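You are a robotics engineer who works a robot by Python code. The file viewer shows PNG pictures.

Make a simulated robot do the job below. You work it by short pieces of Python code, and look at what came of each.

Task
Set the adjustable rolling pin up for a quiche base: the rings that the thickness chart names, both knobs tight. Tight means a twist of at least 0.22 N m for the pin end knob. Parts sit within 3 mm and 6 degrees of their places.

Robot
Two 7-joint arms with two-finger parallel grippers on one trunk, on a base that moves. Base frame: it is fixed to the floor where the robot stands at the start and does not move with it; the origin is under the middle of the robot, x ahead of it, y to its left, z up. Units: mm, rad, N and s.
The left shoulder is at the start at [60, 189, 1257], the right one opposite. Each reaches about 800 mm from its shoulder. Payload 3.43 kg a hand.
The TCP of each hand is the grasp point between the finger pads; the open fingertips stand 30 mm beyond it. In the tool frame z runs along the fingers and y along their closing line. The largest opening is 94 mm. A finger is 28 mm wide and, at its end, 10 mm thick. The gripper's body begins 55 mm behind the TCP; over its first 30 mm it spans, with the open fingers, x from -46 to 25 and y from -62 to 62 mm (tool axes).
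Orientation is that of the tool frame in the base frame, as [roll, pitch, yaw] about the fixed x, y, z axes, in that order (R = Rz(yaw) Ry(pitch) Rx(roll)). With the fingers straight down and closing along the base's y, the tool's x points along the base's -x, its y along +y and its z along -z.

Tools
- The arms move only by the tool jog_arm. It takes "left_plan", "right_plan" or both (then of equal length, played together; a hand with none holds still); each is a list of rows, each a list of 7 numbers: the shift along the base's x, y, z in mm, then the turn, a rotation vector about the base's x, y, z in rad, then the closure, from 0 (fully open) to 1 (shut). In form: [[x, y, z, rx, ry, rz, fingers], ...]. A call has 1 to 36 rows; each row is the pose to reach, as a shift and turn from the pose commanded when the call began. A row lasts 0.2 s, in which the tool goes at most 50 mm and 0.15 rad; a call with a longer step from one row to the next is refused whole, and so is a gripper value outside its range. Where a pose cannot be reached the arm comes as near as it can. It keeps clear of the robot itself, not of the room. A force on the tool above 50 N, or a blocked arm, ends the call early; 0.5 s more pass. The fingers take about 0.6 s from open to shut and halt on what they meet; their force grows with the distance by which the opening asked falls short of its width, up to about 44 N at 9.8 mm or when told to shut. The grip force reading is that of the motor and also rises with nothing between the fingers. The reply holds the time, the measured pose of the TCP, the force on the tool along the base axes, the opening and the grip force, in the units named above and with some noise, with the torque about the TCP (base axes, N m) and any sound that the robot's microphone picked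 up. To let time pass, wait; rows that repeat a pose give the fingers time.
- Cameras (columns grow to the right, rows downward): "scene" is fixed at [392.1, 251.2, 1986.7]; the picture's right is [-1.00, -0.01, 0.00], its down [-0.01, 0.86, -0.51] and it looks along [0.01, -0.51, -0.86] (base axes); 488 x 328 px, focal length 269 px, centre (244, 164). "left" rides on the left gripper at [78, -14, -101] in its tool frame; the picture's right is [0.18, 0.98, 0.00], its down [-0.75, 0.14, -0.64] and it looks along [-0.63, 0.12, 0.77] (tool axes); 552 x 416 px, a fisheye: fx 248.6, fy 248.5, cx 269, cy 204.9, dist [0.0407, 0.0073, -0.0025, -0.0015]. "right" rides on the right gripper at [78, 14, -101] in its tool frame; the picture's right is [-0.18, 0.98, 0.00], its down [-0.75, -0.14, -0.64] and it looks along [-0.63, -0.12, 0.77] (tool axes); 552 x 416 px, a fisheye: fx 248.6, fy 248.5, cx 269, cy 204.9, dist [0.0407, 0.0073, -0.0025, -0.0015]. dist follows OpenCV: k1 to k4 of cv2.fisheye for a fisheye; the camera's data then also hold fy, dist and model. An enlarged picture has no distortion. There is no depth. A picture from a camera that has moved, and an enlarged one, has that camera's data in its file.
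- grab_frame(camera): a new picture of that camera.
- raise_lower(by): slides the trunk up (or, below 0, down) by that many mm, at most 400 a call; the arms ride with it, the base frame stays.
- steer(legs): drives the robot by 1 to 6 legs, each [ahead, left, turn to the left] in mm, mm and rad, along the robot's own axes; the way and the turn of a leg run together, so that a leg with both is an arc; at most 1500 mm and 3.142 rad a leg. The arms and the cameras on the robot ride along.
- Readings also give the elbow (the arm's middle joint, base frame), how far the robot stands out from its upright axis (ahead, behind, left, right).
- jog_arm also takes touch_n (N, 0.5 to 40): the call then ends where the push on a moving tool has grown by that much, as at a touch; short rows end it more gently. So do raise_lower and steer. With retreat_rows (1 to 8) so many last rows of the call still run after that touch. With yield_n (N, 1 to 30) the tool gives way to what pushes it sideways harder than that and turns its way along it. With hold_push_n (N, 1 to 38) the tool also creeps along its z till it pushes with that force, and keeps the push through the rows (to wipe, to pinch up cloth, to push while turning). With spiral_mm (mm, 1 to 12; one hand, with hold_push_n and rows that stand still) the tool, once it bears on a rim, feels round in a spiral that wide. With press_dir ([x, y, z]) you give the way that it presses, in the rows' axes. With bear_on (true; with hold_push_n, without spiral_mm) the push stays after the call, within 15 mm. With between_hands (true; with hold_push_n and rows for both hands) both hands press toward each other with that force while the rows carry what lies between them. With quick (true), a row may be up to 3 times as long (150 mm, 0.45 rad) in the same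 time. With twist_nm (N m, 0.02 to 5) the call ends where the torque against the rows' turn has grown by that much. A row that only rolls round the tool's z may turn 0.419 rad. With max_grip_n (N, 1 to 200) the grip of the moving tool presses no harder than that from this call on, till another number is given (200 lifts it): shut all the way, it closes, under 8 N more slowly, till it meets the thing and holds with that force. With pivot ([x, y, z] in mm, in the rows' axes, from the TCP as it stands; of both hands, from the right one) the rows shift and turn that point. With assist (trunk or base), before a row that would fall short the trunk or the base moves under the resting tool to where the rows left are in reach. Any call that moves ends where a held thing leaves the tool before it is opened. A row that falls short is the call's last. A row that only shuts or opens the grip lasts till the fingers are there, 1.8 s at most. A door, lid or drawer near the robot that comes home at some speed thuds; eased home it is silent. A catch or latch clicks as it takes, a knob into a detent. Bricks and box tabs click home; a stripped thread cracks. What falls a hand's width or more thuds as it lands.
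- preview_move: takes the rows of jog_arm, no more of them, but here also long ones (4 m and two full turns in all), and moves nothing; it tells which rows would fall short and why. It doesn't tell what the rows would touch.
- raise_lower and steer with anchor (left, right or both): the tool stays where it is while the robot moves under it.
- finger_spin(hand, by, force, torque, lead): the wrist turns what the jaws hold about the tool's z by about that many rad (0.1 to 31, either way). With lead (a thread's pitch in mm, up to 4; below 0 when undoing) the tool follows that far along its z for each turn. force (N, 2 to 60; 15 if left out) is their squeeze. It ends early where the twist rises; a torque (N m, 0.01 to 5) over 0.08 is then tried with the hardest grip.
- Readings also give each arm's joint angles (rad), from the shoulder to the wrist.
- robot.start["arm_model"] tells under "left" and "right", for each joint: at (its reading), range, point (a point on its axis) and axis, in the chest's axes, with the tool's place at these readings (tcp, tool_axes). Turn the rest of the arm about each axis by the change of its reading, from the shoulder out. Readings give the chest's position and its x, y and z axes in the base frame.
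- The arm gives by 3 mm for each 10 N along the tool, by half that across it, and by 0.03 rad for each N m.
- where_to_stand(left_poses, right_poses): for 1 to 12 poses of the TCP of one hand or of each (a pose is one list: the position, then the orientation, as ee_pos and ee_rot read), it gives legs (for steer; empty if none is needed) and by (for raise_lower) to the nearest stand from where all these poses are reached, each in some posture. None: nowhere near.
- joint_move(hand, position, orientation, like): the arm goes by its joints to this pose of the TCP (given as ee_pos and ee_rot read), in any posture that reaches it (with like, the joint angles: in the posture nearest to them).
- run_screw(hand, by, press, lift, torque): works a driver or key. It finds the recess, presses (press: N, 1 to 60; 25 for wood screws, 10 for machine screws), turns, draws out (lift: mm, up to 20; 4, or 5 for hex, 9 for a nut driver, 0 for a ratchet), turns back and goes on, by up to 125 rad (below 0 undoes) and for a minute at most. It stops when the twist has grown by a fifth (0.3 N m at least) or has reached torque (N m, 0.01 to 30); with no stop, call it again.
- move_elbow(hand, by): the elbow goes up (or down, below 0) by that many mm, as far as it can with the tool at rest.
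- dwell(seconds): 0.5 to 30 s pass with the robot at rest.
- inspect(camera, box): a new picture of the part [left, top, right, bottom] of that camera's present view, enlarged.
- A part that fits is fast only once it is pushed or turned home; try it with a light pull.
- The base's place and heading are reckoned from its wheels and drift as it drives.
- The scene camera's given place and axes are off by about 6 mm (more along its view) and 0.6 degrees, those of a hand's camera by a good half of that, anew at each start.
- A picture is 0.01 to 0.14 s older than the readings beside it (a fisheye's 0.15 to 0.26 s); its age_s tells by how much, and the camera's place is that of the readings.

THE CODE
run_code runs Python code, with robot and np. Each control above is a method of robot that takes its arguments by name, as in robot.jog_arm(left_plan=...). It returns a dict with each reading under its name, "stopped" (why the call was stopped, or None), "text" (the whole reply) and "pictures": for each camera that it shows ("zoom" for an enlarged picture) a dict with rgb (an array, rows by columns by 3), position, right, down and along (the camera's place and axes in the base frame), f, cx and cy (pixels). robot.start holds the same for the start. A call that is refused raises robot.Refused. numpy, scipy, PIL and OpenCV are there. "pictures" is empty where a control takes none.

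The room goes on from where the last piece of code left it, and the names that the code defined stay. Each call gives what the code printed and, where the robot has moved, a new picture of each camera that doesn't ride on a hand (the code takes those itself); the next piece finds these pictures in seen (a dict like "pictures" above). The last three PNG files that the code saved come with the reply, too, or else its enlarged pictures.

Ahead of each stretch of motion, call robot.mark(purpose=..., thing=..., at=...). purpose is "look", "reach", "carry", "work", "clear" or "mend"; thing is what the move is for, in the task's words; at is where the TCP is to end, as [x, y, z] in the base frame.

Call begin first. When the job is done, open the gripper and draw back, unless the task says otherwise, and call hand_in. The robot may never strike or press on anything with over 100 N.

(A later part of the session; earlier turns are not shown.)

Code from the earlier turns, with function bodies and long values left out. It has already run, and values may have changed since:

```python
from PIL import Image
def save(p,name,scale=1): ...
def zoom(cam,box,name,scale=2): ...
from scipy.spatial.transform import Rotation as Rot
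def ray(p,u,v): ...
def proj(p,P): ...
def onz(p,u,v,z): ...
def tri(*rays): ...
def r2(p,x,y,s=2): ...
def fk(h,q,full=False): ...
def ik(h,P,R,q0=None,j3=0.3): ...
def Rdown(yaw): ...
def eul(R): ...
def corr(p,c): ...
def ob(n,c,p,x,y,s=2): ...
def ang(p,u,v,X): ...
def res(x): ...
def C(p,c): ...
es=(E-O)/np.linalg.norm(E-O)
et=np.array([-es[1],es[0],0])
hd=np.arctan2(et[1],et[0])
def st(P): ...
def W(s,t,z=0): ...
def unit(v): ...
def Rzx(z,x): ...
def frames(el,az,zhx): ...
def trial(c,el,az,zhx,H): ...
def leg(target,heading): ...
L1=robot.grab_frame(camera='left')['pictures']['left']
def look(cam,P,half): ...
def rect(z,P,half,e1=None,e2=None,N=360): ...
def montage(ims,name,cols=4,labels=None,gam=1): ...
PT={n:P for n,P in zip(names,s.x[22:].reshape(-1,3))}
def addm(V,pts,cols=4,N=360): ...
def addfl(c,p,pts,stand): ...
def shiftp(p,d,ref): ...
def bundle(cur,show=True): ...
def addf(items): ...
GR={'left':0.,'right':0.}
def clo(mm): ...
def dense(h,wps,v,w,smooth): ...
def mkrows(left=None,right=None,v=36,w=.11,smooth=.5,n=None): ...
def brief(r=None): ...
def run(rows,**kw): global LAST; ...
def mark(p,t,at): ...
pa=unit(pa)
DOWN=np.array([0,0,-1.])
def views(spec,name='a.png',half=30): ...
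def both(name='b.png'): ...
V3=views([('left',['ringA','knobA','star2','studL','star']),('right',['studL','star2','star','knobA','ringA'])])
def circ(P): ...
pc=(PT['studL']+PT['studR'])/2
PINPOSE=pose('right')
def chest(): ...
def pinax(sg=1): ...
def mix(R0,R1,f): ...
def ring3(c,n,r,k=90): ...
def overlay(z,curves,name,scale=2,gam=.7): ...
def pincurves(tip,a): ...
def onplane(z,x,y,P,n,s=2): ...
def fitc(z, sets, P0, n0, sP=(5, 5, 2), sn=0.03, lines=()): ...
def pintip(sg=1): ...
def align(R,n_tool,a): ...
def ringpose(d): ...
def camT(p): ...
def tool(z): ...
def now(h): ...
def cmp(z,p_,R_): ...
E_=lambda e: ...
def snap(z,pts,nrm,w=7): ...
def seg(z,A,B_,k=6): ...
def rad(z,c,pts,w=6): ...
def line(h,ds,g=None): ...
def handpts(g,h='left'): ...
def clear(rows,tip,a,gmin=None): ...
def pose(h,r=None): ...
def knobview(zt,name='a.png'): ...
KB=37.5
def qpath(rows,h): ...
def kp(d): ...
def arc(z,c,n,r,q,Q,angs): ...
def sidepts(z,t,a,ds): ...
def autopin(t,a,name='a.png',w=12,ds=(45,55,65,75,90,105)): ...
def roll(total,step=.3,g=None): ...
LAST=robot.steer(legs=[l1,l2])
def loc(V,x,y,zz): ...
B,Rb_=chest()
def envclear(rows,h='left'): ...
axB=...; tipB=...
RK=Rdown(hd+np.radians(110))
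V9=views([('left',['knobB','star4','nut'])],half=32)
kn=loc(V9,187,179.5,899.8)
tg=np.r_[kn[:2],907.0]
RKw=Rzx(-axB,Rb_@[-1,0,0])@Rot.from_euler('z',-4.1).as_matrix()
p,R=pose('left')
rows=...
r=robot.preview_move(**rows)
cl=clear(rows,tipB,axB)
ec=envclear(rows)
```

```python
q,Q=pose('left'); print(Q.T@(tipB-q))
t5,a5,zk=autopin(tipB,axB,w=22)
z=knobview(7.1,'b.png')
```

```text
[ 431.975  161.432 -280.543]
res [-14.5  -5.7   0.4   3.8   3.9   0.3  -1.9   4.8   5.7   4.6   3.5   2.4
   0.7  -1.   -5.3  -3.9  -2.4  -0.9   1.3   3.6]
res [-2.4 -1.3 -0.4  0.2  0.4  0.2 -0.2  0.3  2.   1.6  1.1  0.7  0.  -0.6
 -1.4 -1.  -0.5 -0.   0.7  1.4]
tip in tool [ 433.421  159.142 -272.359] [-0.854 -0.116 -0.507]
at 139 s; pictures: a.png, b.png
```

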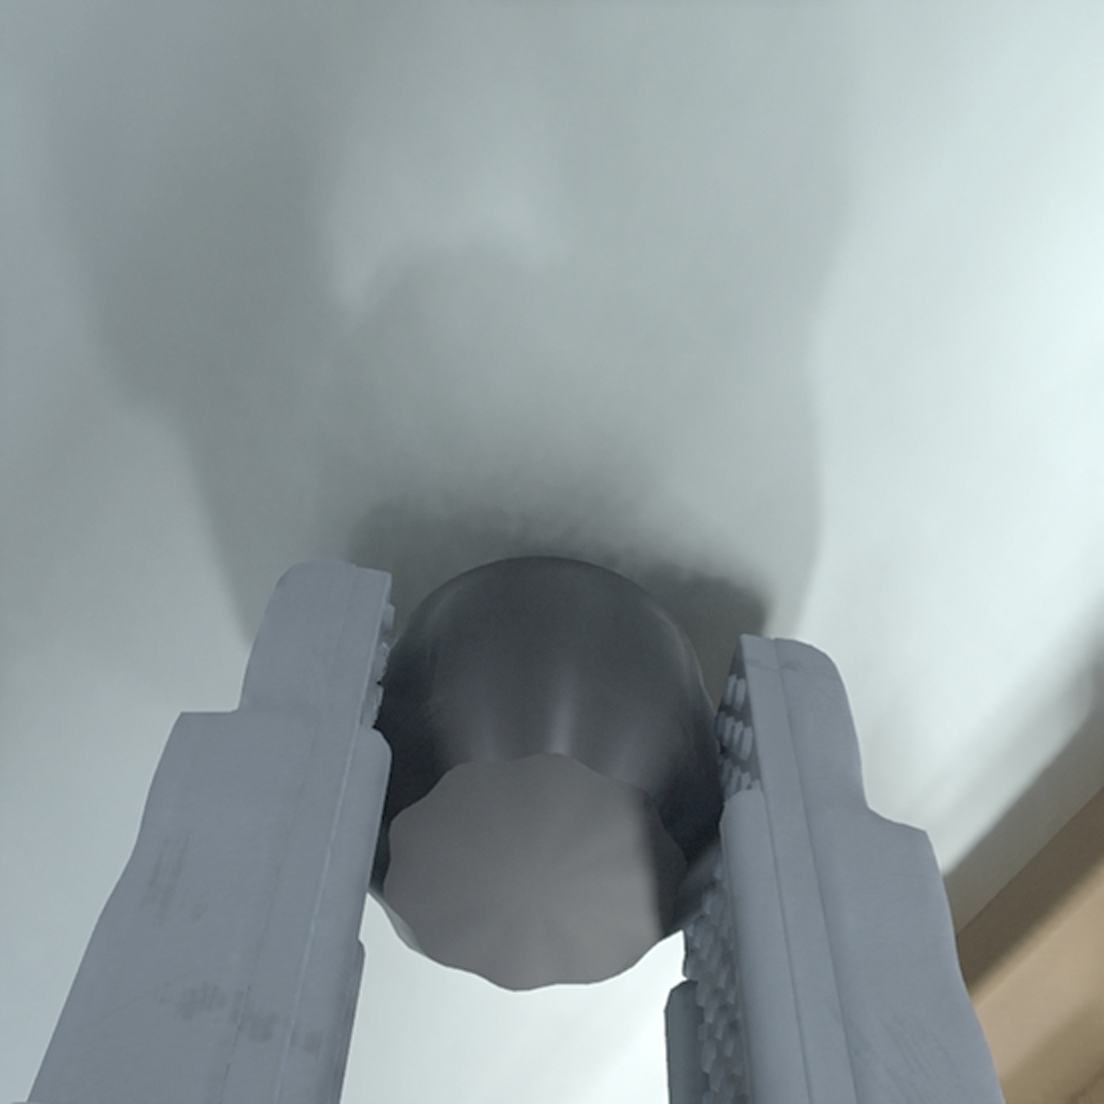

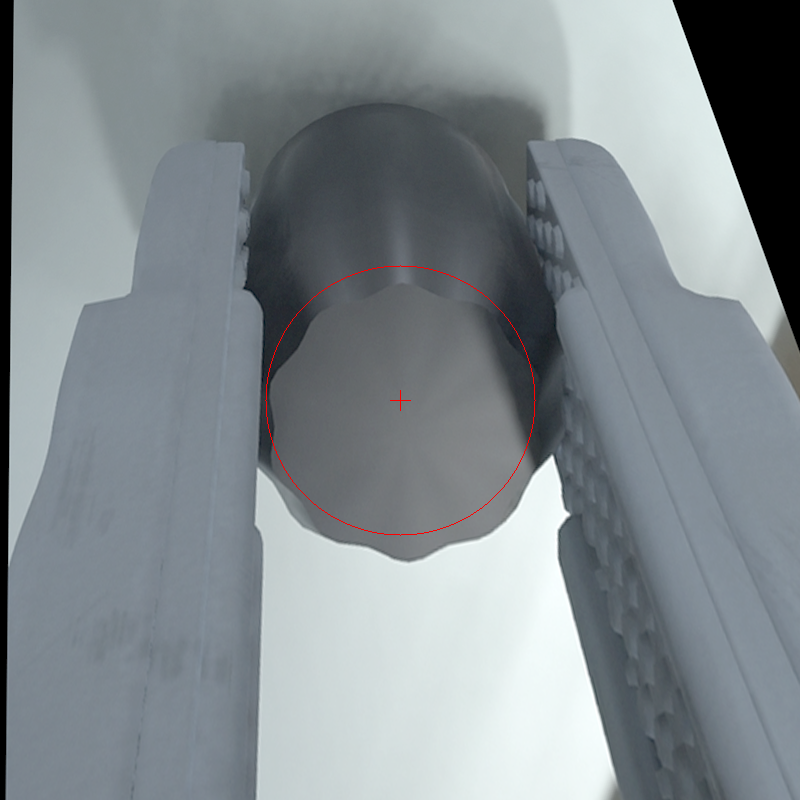

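```python
p,R=pose('left')
for mid,f in (([385,230,1190],.7),([380,220,1175],.7),([370,220,1180],.75),([380,225,1160],.65)):
    rows=mkrows(left=[(p+[0,0,140],R),(B+Rb_@mid,mix(R,RKw,f)),(tipB+axB*(KB+45),RKw),(tipB+axB*(KB+10),RKw)],w=.125,smooth=.5)
    r=robot.preview_move(**rows); cl=clear(rows,tipB,axB); ec=envclear(rows); print(mid,r['text'],cl,min(ec))
    if r['text'].startswith('every row') and min(cl[:-3])>25 and min(ec)>22:
        mark('carry','pin end knob',tipB+axB*KB); run(rows); break
```

```text
[385, 230, 1190] every row is in reach [363, 356, 348, 344, 341, 331, 320, 312, 305, 289, 270, 253, 238, 224, 201, 177, 153, 130, 108, 89, 74, 63, 47, 29, 17] 29
t 145.6 stopped: None {"left joints allow a turn about the tool's z of": [5.76, -0.524]}
  left [-262.2, -1039.9, 1216.2] [2.315, 0.489, -0.222] F [-0.9, -0.6, -0.3] T [0.01, 0.01, 0.03] open 32.7 44.5 q [0.119, 0.379, 0.056, 2.454, 1.784, 0.852, 2.505]
  right [-362.8, -1178.8, 1088.7] [-2.827, 0.649, -2.188] F [-0.7, -0.6, -4.2] T [0.06, 0.02, 0.01] open 48.3 44.1 q [0.035, 0.534, 0.899, 1.065, 0.92, 0.96, -2.712]
at 146 s; pictures: scene
```

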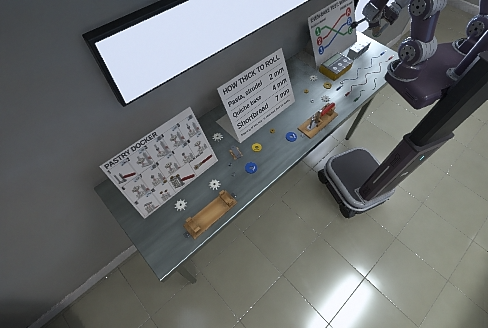

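```python
q,Q=pose('left'); print(Q.T@(tipB-q))
t5,a5,zk=autopin(tipB,axB,w=22)
z=knobview(7.1,'b.png')
```

```text
[ 1.931  0.158 47.225]
res [-0.6 -0.1  0.2  0.5  0.2 -0.3 -0.6 -1.1  3.1 -0.1 -0.  -0.1  0.   0.1
  1.2 -3.2 -2.4  7.7 -3.8  2. ]
res [-0.   0.   0.2  0.4  0.1 -0.2 -0.3 -0.3 -1.3  0.3  0.3  0.3  0.2  0.1
 -0.4 -0.6 -0.8 -1.1 -1.2  2.8]
tip in tool [ 1.109  0.632 44.797] [-0.025  0.007 -1.   ]
at 146 s; pictures: a.png, b.png
```

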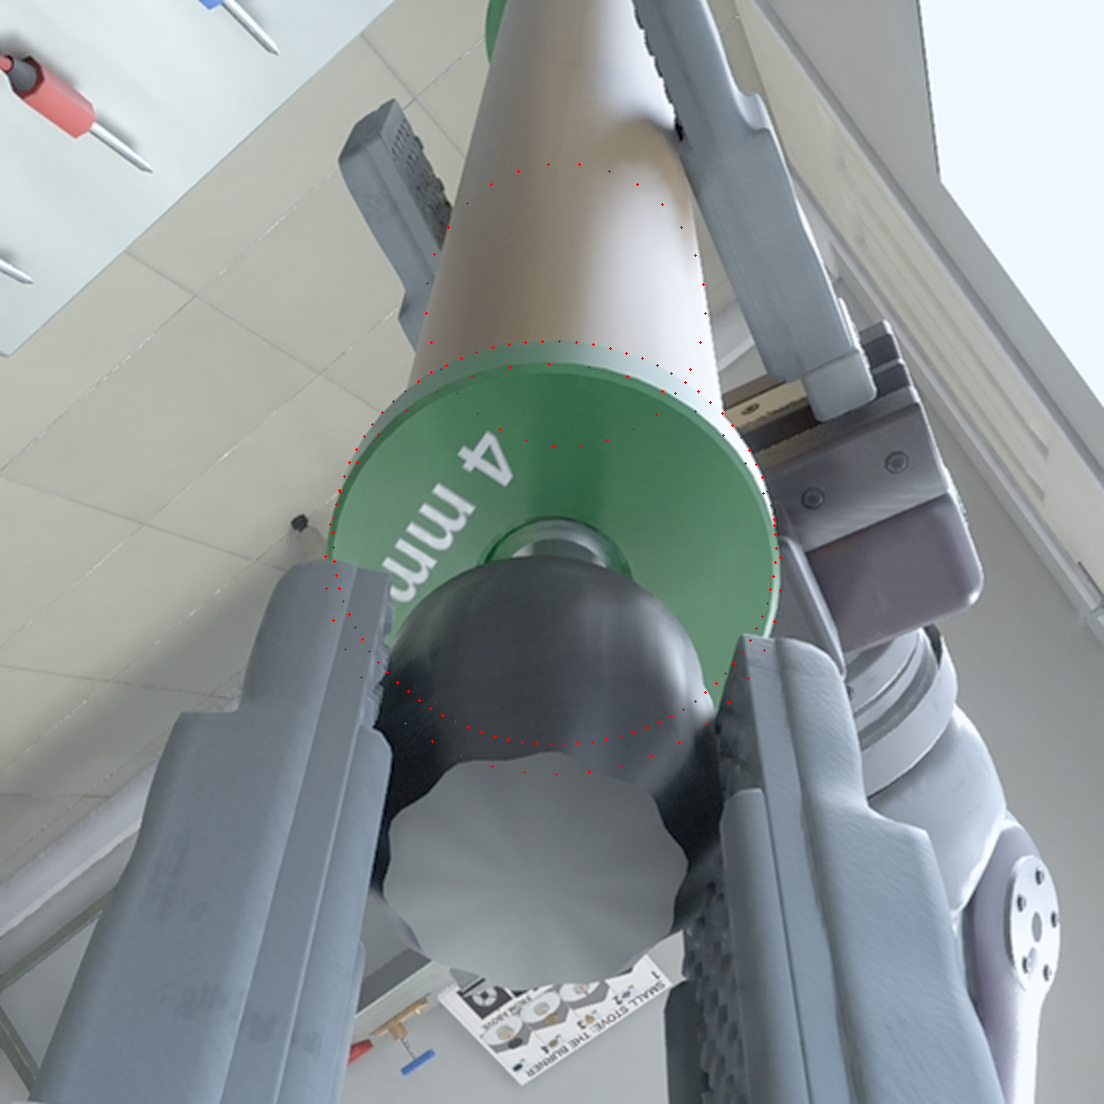

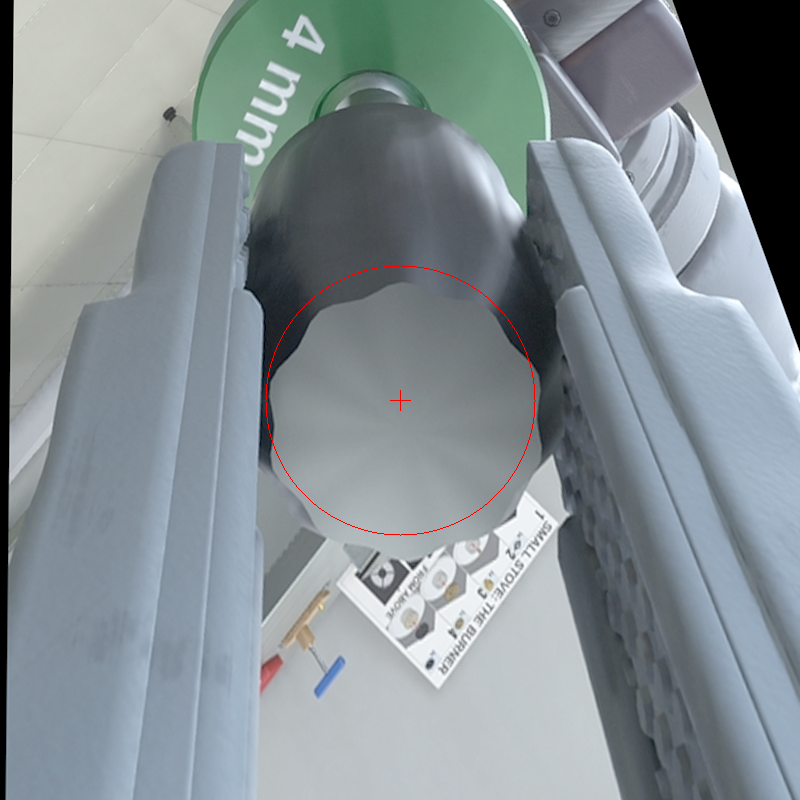

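```python
kb=np.array([-1.3,.2,36.]); a5m=unit(a5*.7-Q[:,2]*.3); Rt=align(Q,np.array([0,0,1.]),a5m); rv=Rot.from_matrix(Rt@Q.T).as_rotvec()
rows={'left_plan':[[float(x) for x in np.r_[kp(d)-q,rv,1]] for d in (6,3,1,-1,-2.5,-4,-5.5,-7,-8.5)]}
mark('carry','pin end knob',kp(-4.5)); run(rows,touch_n=4)
```

```text
t 148.1 stopped: stopped in row 9 (left hand): the force on the tool changed by as much as was asked; the commanded pose now lies on the row's line, as far along as the tool got {"left joints allow a turn about the tool's z of": [5.934, -0.524], 'stopped in row 9 (left hand)': "the force on the tool changed by as much as was asked; the commanded pose now lies on the row's line, as far along as the tool got"}
  left [-268.0, -1049.5, 1207.2] [2.319, 0.483, -0.21] F [0.5, -1.6, -0.8] T [-0.12, 0.0, 0.0] open 32.7 43.6 q [0.079, 0.37, 0.115, 2.409, 1.84, 0.834, 2.489]
  right [-363.6, -1179.4, 1087.6] [-2.827, 0.649, -2.186] F [-0.9, 0.2, -4.2] T [0.01, -0.01, 0.06] open 48.3 44.1 q [0.035, 0.527, 0.897, 1.068, 0.915, 0.963, -2.707]
at 148 s; pictures: scene
```

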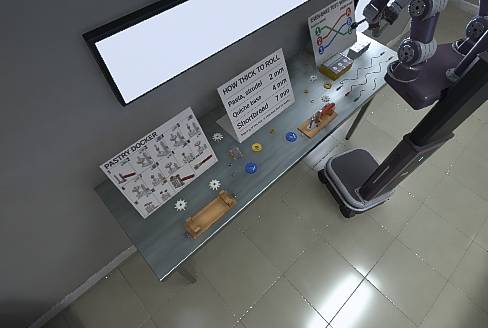

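```python
t6,a6,z=autopin(t5,a5)
```

```text
res [ 1.3  3.8  5.3 -5.3 -4.  -3.4  4.1  1.4  4.3 -0.4 -0.5 -0.8 -1.1 -1.5
 -1.5 -2.2 -1.8  0.8 -0.4  0.1]
res [ 0.2  1.1  0.8  0.8 -2.4  1.3 -2.3  1.3  1.5  0.3 -0.1 -0.2 -0.5 -0.6
 -0.6 -1.1 -1.1 -0.8  0.4  1. ]
tip in tool [ 0.279 -0.577 24.789] [ 0.019 -0.011 -1.   ]
at 148 s; pictures: a.png
```

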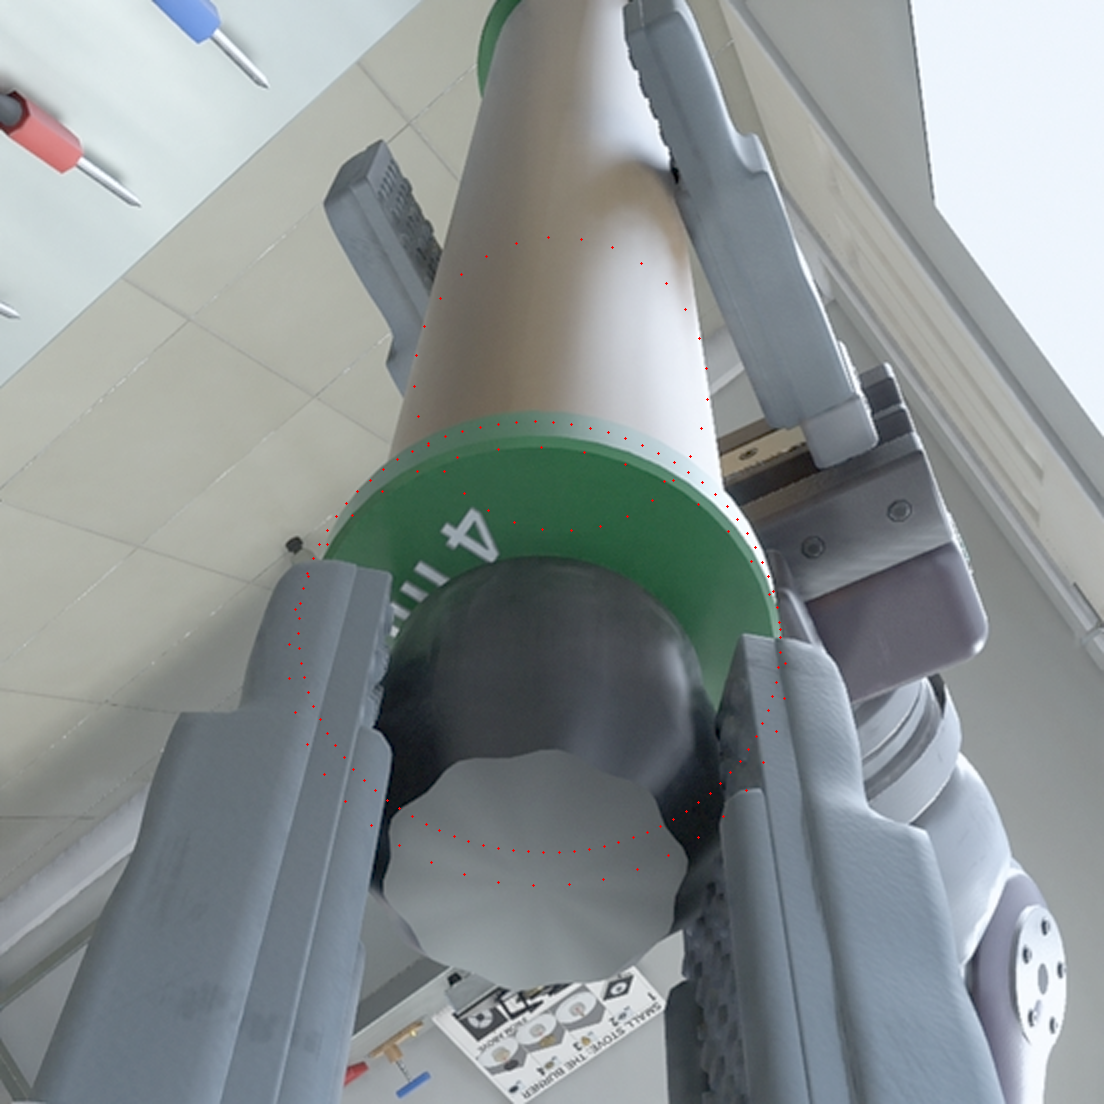

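```python
q,Q=pose('left')
t6,a6=fitc(z,[(-18.3,26,[(545,411),(470,420),(400,452),(640,430)]),(-11.7,26,[(545,436)])],q+Q@[-1,0,31.5],-Q[:,2],sP=(5,5,2),lines=[(22,seg(z,(480,105),(445,235))+seg(z,(402,400),(391,445),3)+seg(z,(692,270),(716,430)))],sn=.02)
tt=Q.T@(t6-q); print(tt,Q.T@a6)
assert np.linalg.norm(tt[:2]-kb[:2])<1.5 and 29<tt[2]<34
q0,Q0=pose('left'); r0,_=pose('right')
rows=roll(5.3); print(robot.preview_move(**rows)['text'])
mark('work','pin end knob',q0+Q0[:,2]*6.5)
run(rows,hold_push_n=6,twist_nm=.15); print('twist',np.array(LAST['left_torque'])@a6,np.array(LAST['right_torque'])@a6)
```

```text
res [-0.4  0.1  0.7  0.  -0.2  0.2  0.1 -0.   0.1 -0.  -0.1 -0.2 -0.3 -0.4
 -0.   0.  -0.1 -0.   0.  -0. ]
[-1.387  0.363 32.064] [ 0.002  0.    -1.   ]
every row is in reach
t 152.4 stopped: None {"left joints allow a turn about the tool's z of": [0.524, -5.76]}
  left [-270.7, -1050.9, 1205.1] [-3.097, 0.924, 1.001] F [2.5, 3.3, 2.8] T [-0.17, 0.24, -0.09] open 32.7 43.4 q [0.073, -0.244, 1.07, 1.808, 1.593, 0.798, -2.456]
  right [-362.3, -1180.4, 1087.5] [-2.825, 0.653, -2.189] F [-1.7, -3.3, -7.5] T [0.19, -0.16, -0.03] open 48.3 43.6 q [0.038, 0.534, 0.894, 1.063, 0.918, 0.967, -2.707]
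twist 0.0228583191024247 -0.03405814136709494
at 152 s; pictures: scene
```

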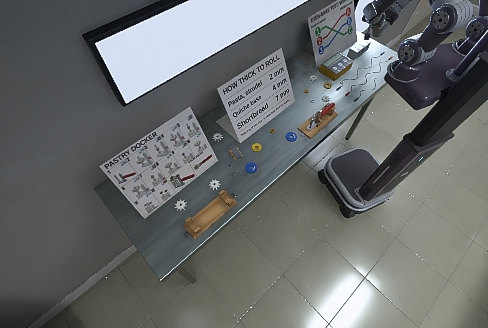

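```python
q,Q=pose('left'); print('left moved',Q0.T@(q-q0),'right moved',Q0.T@(pose('right')[0]-r0))
t7,a7,z=autopin(q+Q@[-1.3,0,31],-Q[:,2],w=6)
```

```text
left moved [-0.299 -0.608  2.523] right moved [ 0.086  1.627 -0.369]
res [ 0.8 -1.4 -0.6  0.1  1.4 -1.7  2.8 -1.1 -2.3  0.7  0.5  0.2  0.1 -0.2
  2.7 -0.7 -0.8 -0.5 -0.2 -0. ]
res [-1.  -0.7  0.1  0.5  1.6 -2.1  1.9 -1.2 -1.3  0.7  0.4  0.1  0.1  0.
  2.1 -0.3 -0.6 -0.1 -0.   0.1]
tip in tool [-1.681  0.147 31.058] [ 0.002 -0.002 -1.   ]
at 152 s; pictures: a.png
```

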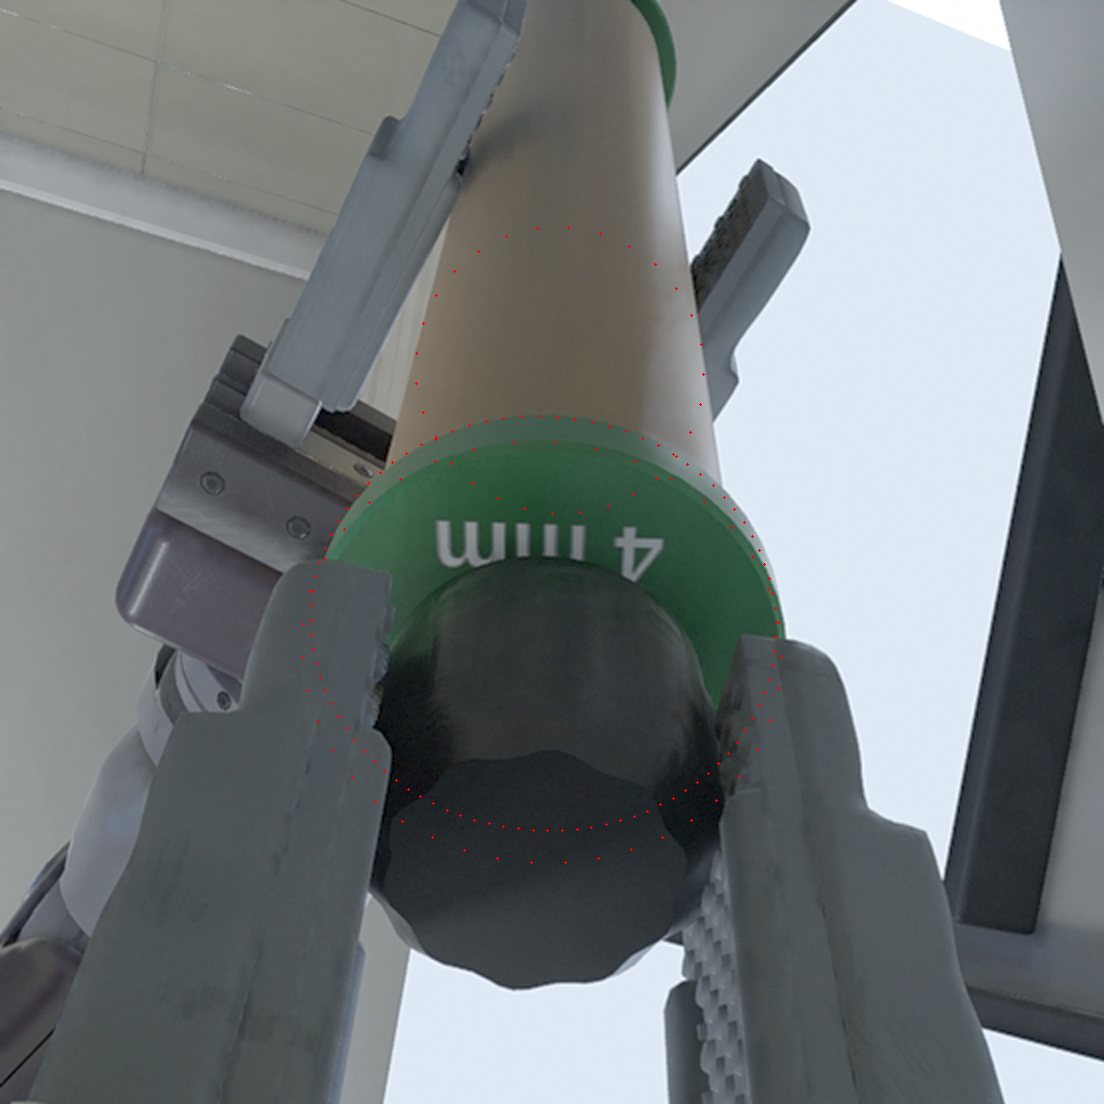

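```python
LAST=robot.finger_spin(hand='left',by=31,force=15,torque=.33,lead=1.5); print(LAST['text'])
```

```text
clock: 217.5
left_ee_pos: [-270.9, -1053.3, 1204.0]
left_ee_rot: [2.406, -0.598, -1.194]
left_force: [0.4, 0.2, 0.1]
left_mean force: [0.6, 0.65, 0.49]
left_torque: [-0.02, -0.02, -0.03]
left_opening: 50.7
left_grip_force: 0.1
left_joint angles: [0.061, 0.213, 0.396, 2.227, 1.782, 0.812, 1.155]
left_elbow: [-228.3, -816.0, 1580.7]
right_ee_pos: [-362.7, -1180.1, 1086.8]
right_ee_rot: [-2.827, 0.647, -2.186]
right_force: [-1.1, 0.7, -4.3]
right_mean force: [-0.72, -1.01, -4.55]
right_torque: [0.03, 0.01, -0.02]
right_opening: 48.3
right_grip_force: 44.0
right_joint angles: [0.035, 0.525, 0.897, 1.068, 0.916, 0.962, -2.707]
right_elbow: [-552.7, -1060.0, 1441.2]
trunk travel left (down, up): [-885.0, 105.0]
robot x, y, heading: [-496.6, -705.4, -1.155]
stands out: [549.0, 242.0, 263.0, 265.0]
chest position: [-494.6, -705.6, 1313.3]
chest axes: [[0.4026, -0.9154, -0.0019], [0.9154, 0.4026, 0.0001], [0.0007, -0.0018, 1.0]]
fingers rolled: 20.124
strokes: 10
stopped: the twist at the wrist rose to the torque asked for
at 218 s; pictures: scene
```

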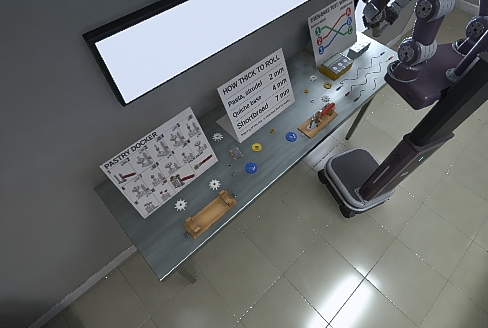

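```python
z=knobview(7.1,'a.png'); _=both()
```

```text
at 218 s; pictures: a.png, b.png
```

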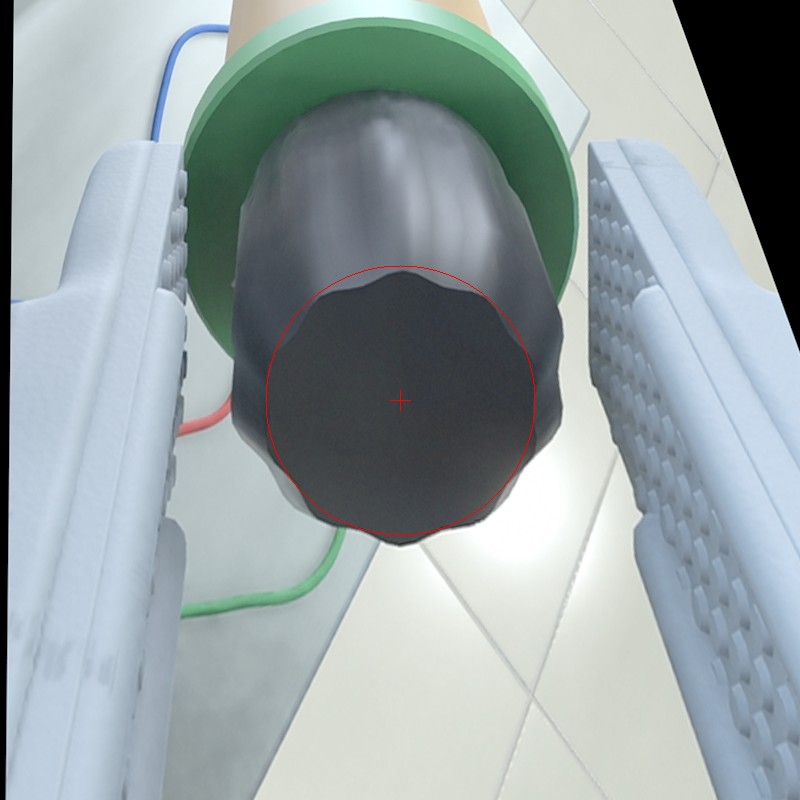

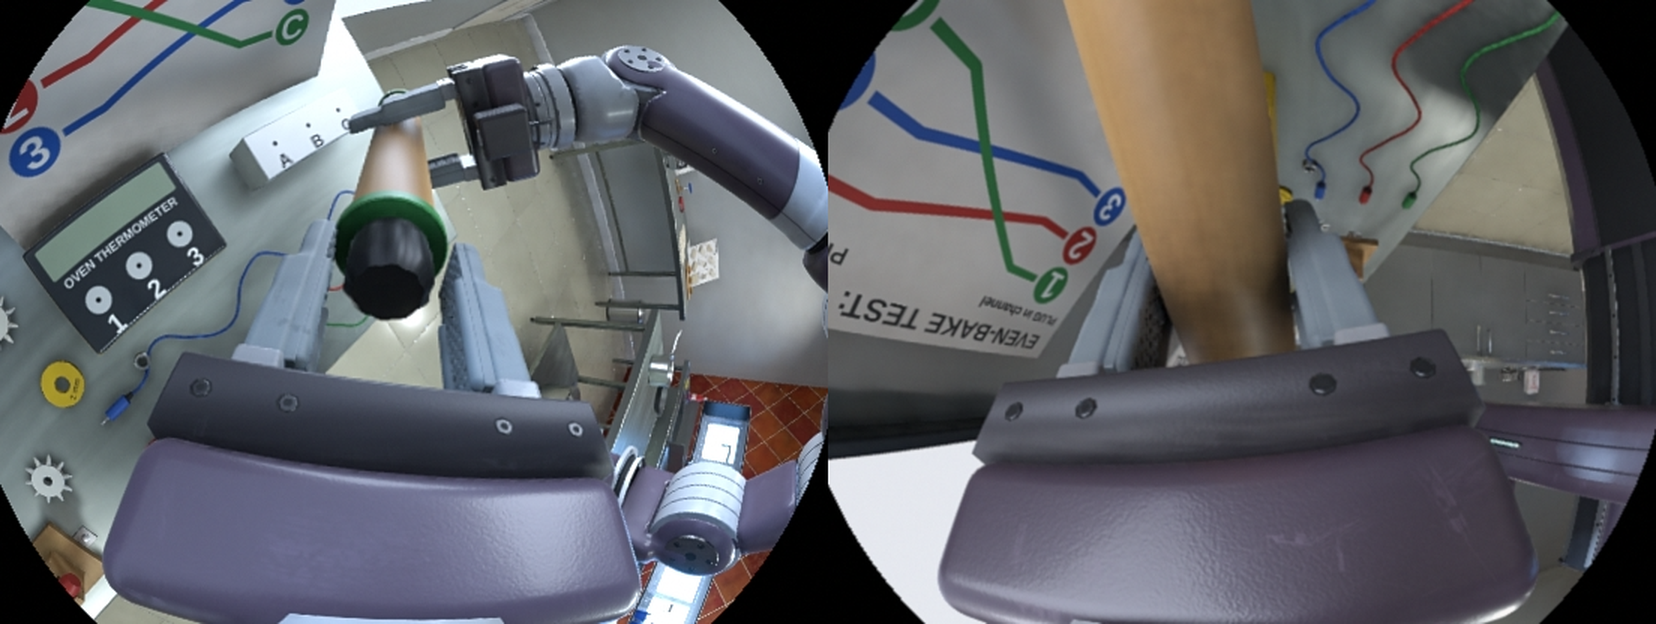

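```python
p,R=pose('left'); pr,Rr=pose('right'); aB=-Rr[:,0]
park=B+Rb_@[410,335,1120]; Rp=Rb_@Rdown(np.radians(75))
GR['left']=clo(52)
rows=mkrows(left=[(p+aB*55,R,clo(56)),(B+Rb_@[400,210,1210],mix(R,Rp,.45)),(park,Rp,0.)])
r=robot.preview_move(**rows); cl=clear(rows,pr+aB*187,aB); print(r['text'],cl,min(envclear(rows)))
assert r['text'].startswith('every row') and min(cl[2:])>20
mark('clear','pin end knob',park); run(rows)
M=W(960,-340); l1=leg(M,hd)
keep=LAST; LAST={'robot x, y, heading':[M[0],M[1],hd]}; l2=leg(W(360,-335),hd); LAST=keep; print(l1,l2)
x=np.r_[LAST['robot x, y, heading'][:2],0]; h=LAST['robot x, y, heading'][2]; worst=0
for i in range(20):
    x=x+Rot.from_euler('z',h+l1[2]/40).apply([l1[0]/20,l1[1]/20,0]); h+=l1[2]/20
    e=[st(x+Rot.from_euler('z',h).apply(v)) for v in ([566,-196,977],[410,335,1090])]; worst=max(worst,e[0][1],e[1][1])
    if i%4==3: print(st(x),*e)
assert worst<285
mark('carry','rolling pin',PINPOSE[0])
LAST=robot.steer(legs=[l1,l2]); brief(); print(LAST['robot x, y, heading']); STAND=3
```

```text
every row is in reach [0, 13, 35, 43, 50, 57, 64, 74, 86, 100, 116, 133, 149, 145, 144, 142, 141, 142, 145, 147] 167
t 222.0 stopped: None {"left joints allow a turn about the tool's z of": [3.84, -2.094]}
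  left [-22.6, -946.9, 1120.7] [-3.14, -0.001, -2.981] F [-0.1, -0.1, -0.4] T [-0.03, 0.03, 0.01] open 92.7 0.1 q [0.393, 0.517, 0.239, 1.859, 0.003, 0.524, 0.922]
  right [-362.2, -1180.2, 1086.7] [-2.827, 0.648, -2.186] F [0.1, 0.0, -4.4] T [0.01, 0.02, 0.02] open 48.3 43.8 q [0.035, 0.525, 0.897, 1.07, 0.916, 0.962, -2.707]
[-193.12001749901728, 440.3544595010375, 0.33693767245430584] [5.000000000000167, 599.9999999999999, 0.0]
[1328.728 -234.56     0.   ] [1668.376  258.807  977.   ] [1115.007  249.845 1090.   ]
[1234.087 -251.532    0.   ] [1539.742  263.587  977.   ] [ 988.233  217.382 1090.   ]
[1140.803 -274.838    0.   ] [1411.078  259.693  977.   ] [ 863.932  176.457 1090.   ]
[1049.301 -304.372    0.   ] [1282.968  247.145  977.   ] [ 742.669  127.255 1090.   ]
[ 959.995 -340.001    0.   ] [1155.995  225.999  977.   ] [ 624.995   69.999 1090.   ]
t 228.1 stopped: None {}
  left [725.0, 31.0, 1120.1] [-3.139, 0.002, -2.641] F [-0.6, -1.0, -0.4] T [0.0, -0.02, 0.01] open 92.7 0.1 q [0.393, 0.518, 0.239, 1.859, 0.003, 0.524, 0.923]
  right [482.3, -301.6, 1088.4] [-2.827, 0.646, -1.848] F [-0.6, -0.3, -5.0] T [0.02, 0.0, 0.01] open 48.3 44.0 q [0.035, 0.525, 0.897, 1.068, 0.916, 0.962, -2.707]
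[202.2, 108.2, -0.817]
at 228 s; pictures: scene
```

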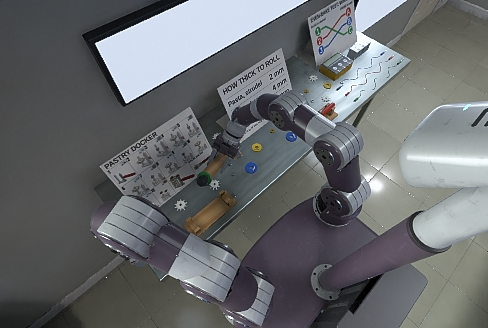

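```python
V10=views([('left',['star2','star','blue']),('right',['star2','star'])],half=45); A_=both()
```

```text
star2 -12 is not a number from 0 to 416
star -123 is not a number from 0 to 416
blue -189 is not a number from 0 to 416
at 228 s; pictures: a.png, b.png
```

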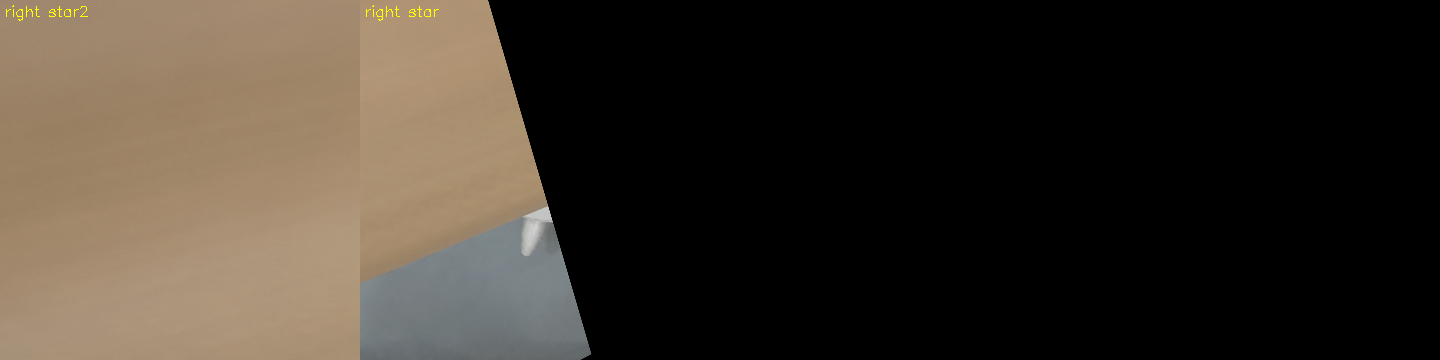

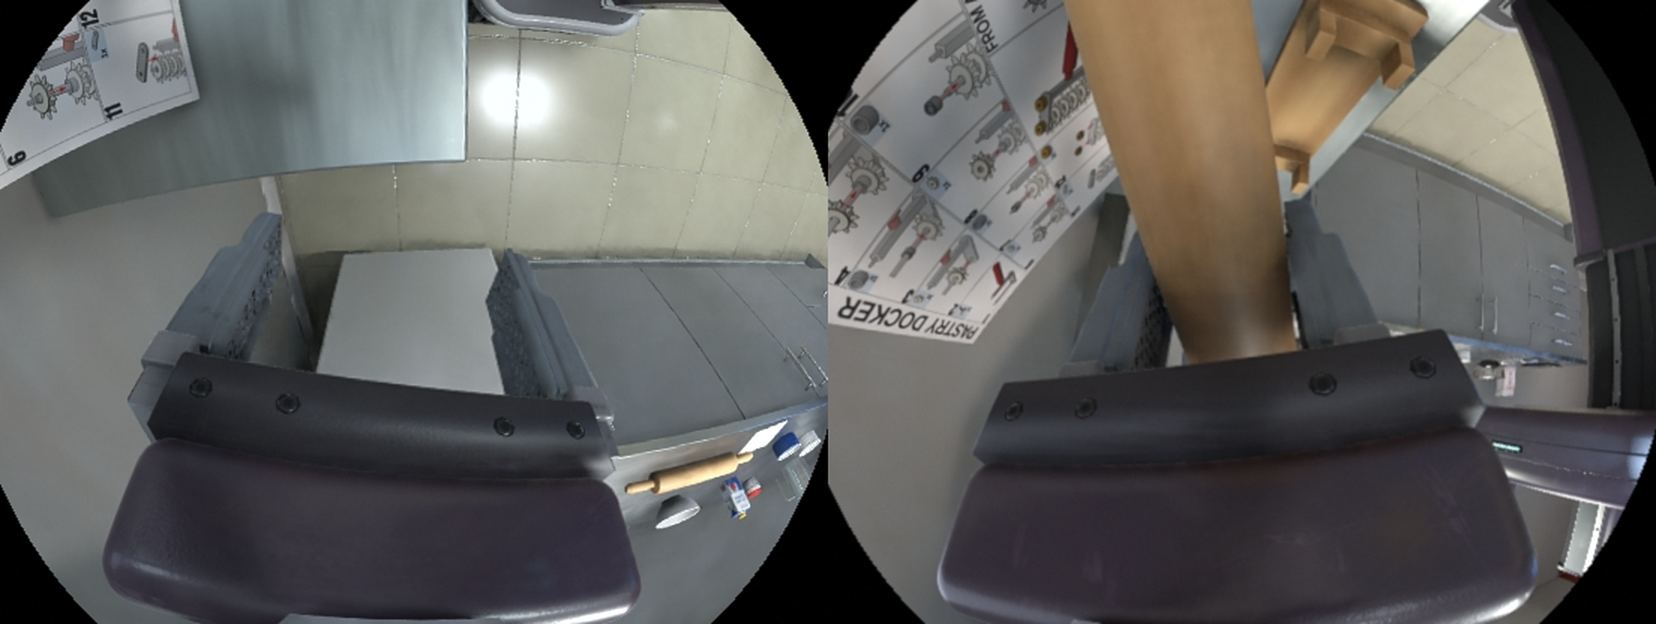

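```python
print('table corner',st(onz(C(A_[0],'left'),466/1.5,160/1.5,869.5)),st(onz(C(L1,'left'),770/2,41/2,869.5)))
pr,Rr=pose('right'); Rz_=lambda a:Rot.from_euler('z',a).as_matrix()
Ru=Rr@Rz_(np.pi); Rend=Rzx(DOWN,PINPOSE[1][:,0])@Rot.from_euler('y',0.008).as_matrix(); print(eul(Rend),eul(PINPOSE[1]))
hov=PINPOSE[0]+[0,0,48]
wps=[]
for f in np.linspace(0,1,11)[1:]:
    P=pr+(hov-pr)*f; P[2]=pr[2]+(hov[2]-pr[2])*f**2.2
    wps.append((P,mix(Ru,Rend,min(1,f*1.05))@Rz_(-np.pi*(1-min(1,f*1.08)))))
rows=mkrows(right=wps,w=.135,smooth=.4)
r=robot.preview_move(**rows); print(r['text'],len(rows['right_plan']))
for r_ in rows['right_plan'][::2]+rows['right_plan'][-1:]:
    a_=Rot.from_rotvec(r_[3:6]).apply(Rr[:,0]); print(st(pr+r_[:3]+a_*187).round(),st(pr+r_[:3]-a_*187).round())
```

```text
table corner [  2.594   9.682 869.5  ] [  1.289  -0.069 869.5  ]
[ 3.142 -0.008  0.748] [-3.141  0.007  0.748]
right hand would fall short: row 25, 26, 27, 28, 29 (row 25: joint 6, 7 at its end (1 is at the shoulder); short by 3.0 mm and 2.426 rad; another posture of the arm reaches the last pose; with assist the robot looks for a place from which the rows are in reach) 29
[563. 219. 974.] [ 300.   80. 1201.]
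[570. 175. 974.] [ 279.  115. 1201.]
[569. 120. 980.] [ 264.  159. 1192.]
[556.  67. 991.] [ 260.  201. 1177.]
[ 530.   18. 1006.] [ 268.  239. 1155.]
[ 494.  -23. 1022.] [ 287.  269. 1130.]
[ 449.  -54. 1038.] [ 316.  289. 1103.]
[ 397.  -73. 1050.] [ 351.  297. 1077.]
[ 342.  -79. 1057.] [ 389.  292. 1053.]
[ 288.  -72. 1059.] [ 427.  274. 1033.]
[ 237.  -53. 1054.] [ 461.  244. 1016.]
[ 193.  -23. 1043.] [ 488.  204. 1003.]
[ 160.   14. 1025.] [504. 155. 993.]
[ 137.   55. 1001.] [508. 102. 984.]
[124.  72. 970.] [498.  70. 967.]
[124.  72. 970.] [498.  70. 967.]
at 228 s; pictures: scene
```

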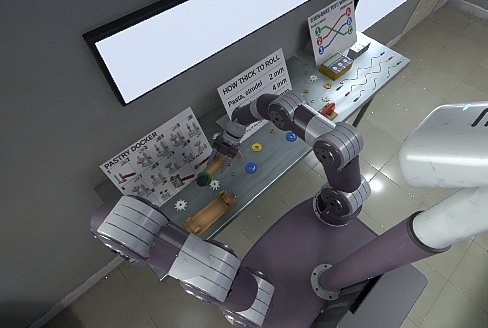

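```python
Rend=Rzx(DOWN,PINPOSE[1][:,0]); hov=PINPOSE[0]+[0,0,48]+1.3*es+9*et
wps=[]
for f in np.linspace(0,1,11)[1:]:
    P=pr+(hov-pr)*f; P[2]=pr[2]+(hov[2]-pr[2])*f**2.2
    wps.append((P,mix(Ru,Rend,min(1,f*1.05))@Rz_(-np.pi*(1-min(1,f*1.08)))))
rows=mkrows(right=wps,w=.135,smooth=.4); prev=np.zeros(3)
for r_ in rows['right_plan']:
    v=np.array(r_[3:6]); v2=v-2*np.pi*unit(v)
    if np.linalg.norm(v2-prev)<np.linalg.norm(v-prev): v=v2
    r_[3:6]=[float(x) for x in v]; prev=v
r=robot.preview_move(**rows); print(r['text'])
if r['text'].startswith('every row'):
    mark('carry','rolling pin',hov-[0,0,48]); run(rows)
```

```text
every row is in reach
t 234.3 stopped: None {"right joints allow a turn about the tool's z of": [0.698, -5.061]}
  left [727.6, 32.4, 1119.3] [-3.139, 0.0, -2.641] F [0.7, -0.5, 0.1] T [0.0, 0.0, -0.01] open 92.7 0.0 q [0.391, 0.517, 0.239, 1.859, 0.002, 0.524, 0.927]
  right [522.9, -164.7, 967.7] [3.137, 0.0, 0.758] F [0.3, 0.1, -4.3] T [0.04, -0.02, 0.0] open 48.3 43.7 q [-0.592, 1.009, 0.248, 1.508, -0.003, 0.372, 2.161]
at 234 s; pictures: scene
```

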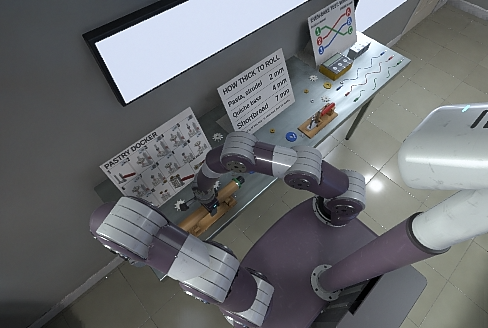

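```python
V11=views([('right',['star2','star'])],half=32); A_=both()
pr,Rr=pose('right'); print(st(pr),eul(Rr),st(PINPOSE[0]))
z=look('right',pc+40*pa,110); im,uv=rect(z,pc,120,N=960); Image.fromarray(im).save('c.png')
print(st(onz(C(A_[0],'left'),466/1.5,160/1.5,869.5)), st(PT['star2']), st(loc(V3,551,553,PT['star2'][2])))
```

```text
[310.767  79.766 968.512] [ 3.14  -0.002  0.757] [310.773  70.929 920.8  ]
[  2.893  10.541 869.5  ] [239.822 193.319 879.496] [241.084 193.45  879.496]
at 234 s; pictures: a.png, b.png, c.png
```

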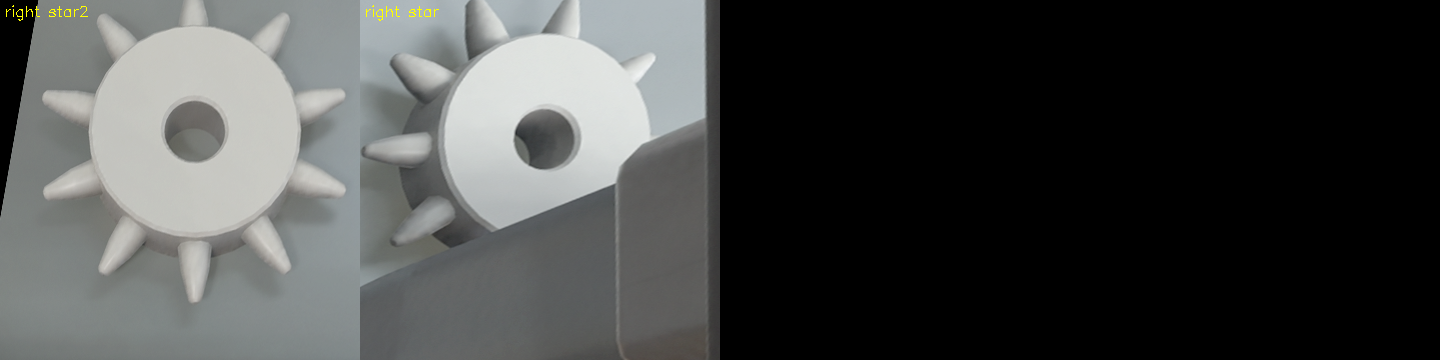

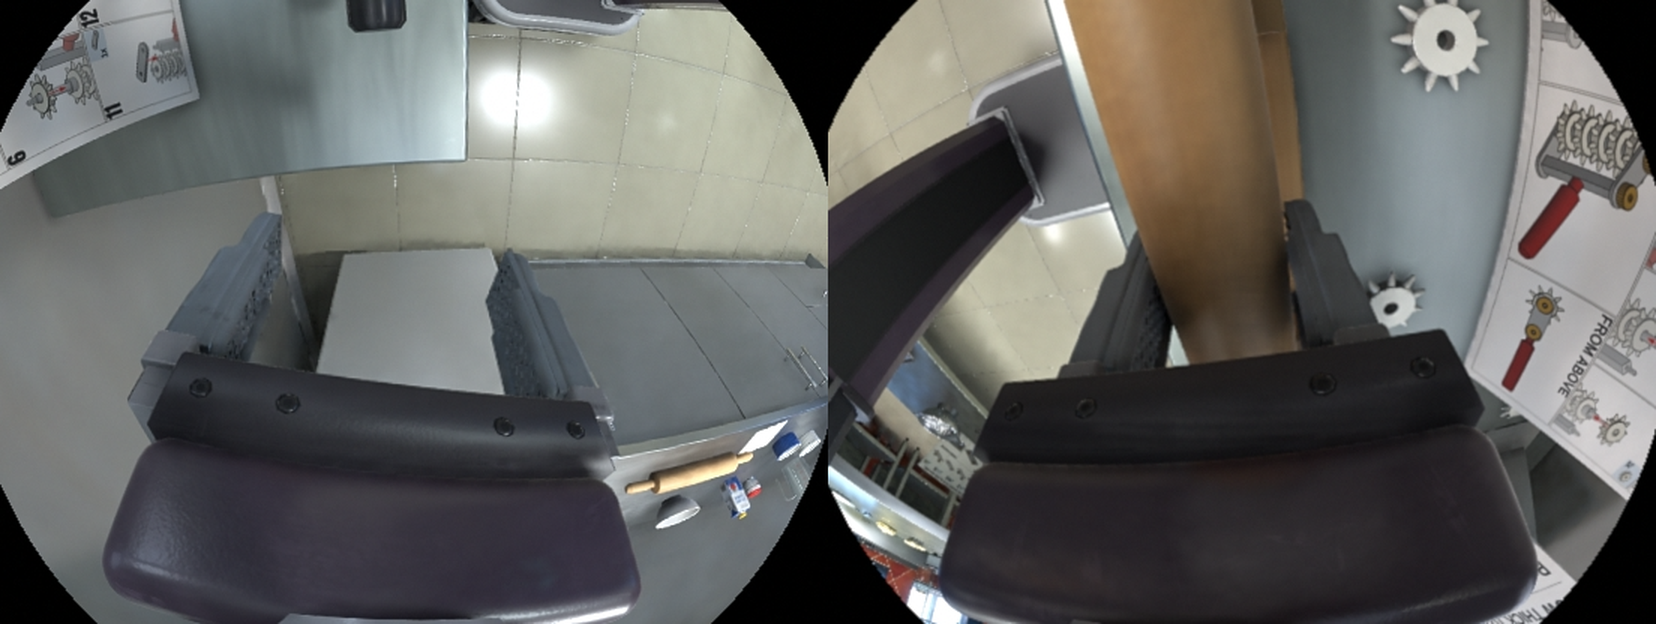

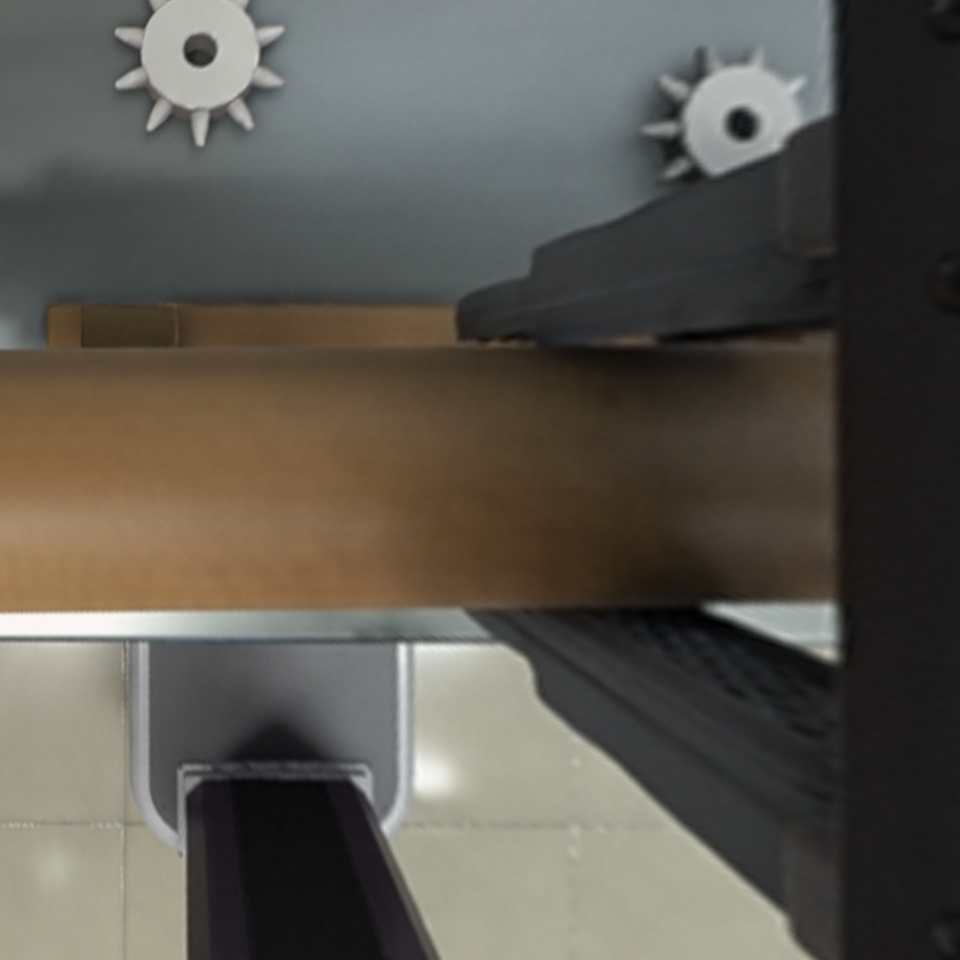

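```python
d=1.4*es-.4*et
rows={'right_plan':[[float(d[0]*min(1,z/15)),float(d[1]*min(1,z/15)),-z,0,0,-.015*min(1,z/15),1] for z in (8,18,28,36,41,44,46,48,50,52)]}
run(rows,touch_n=5)
```

```text
t 237.2 stopped: stopped in row 9 (right hand): the force on the tool changed by as much as was asked; the commanded pose now lies on the row's line, as far along as the tool got {"right joints allow a turn about the tool's z of": [0.698, -5.061], 'stopped in row 9 (right hand)': "the force on the tool changed by as much as was asked; the commanded pose now lies on the row's line, as far along as the tool got"}
  left [727.9, 32.0, 1119.2] [-3.139, 0.0, -2.641] F [0.2, 0.1, -1.0] T [0.02, 0.0, 0.0] open 92.7 0.0 q [0.391, 0.517, 0.239, 1.859, 0.002, 0.524, 0.925]
  right [523.6, -166.2, 924.7] [-3.141, 0.007, 0.747] F [1.5, -3.1, -4.2] T [0.02, -0.03, 0.32] open 48.3 43.8 q [-0.592, 1.136, 0.257, 1.41, -0.014, 0.34, 2.182]
at 237 s; pictures: scene
```

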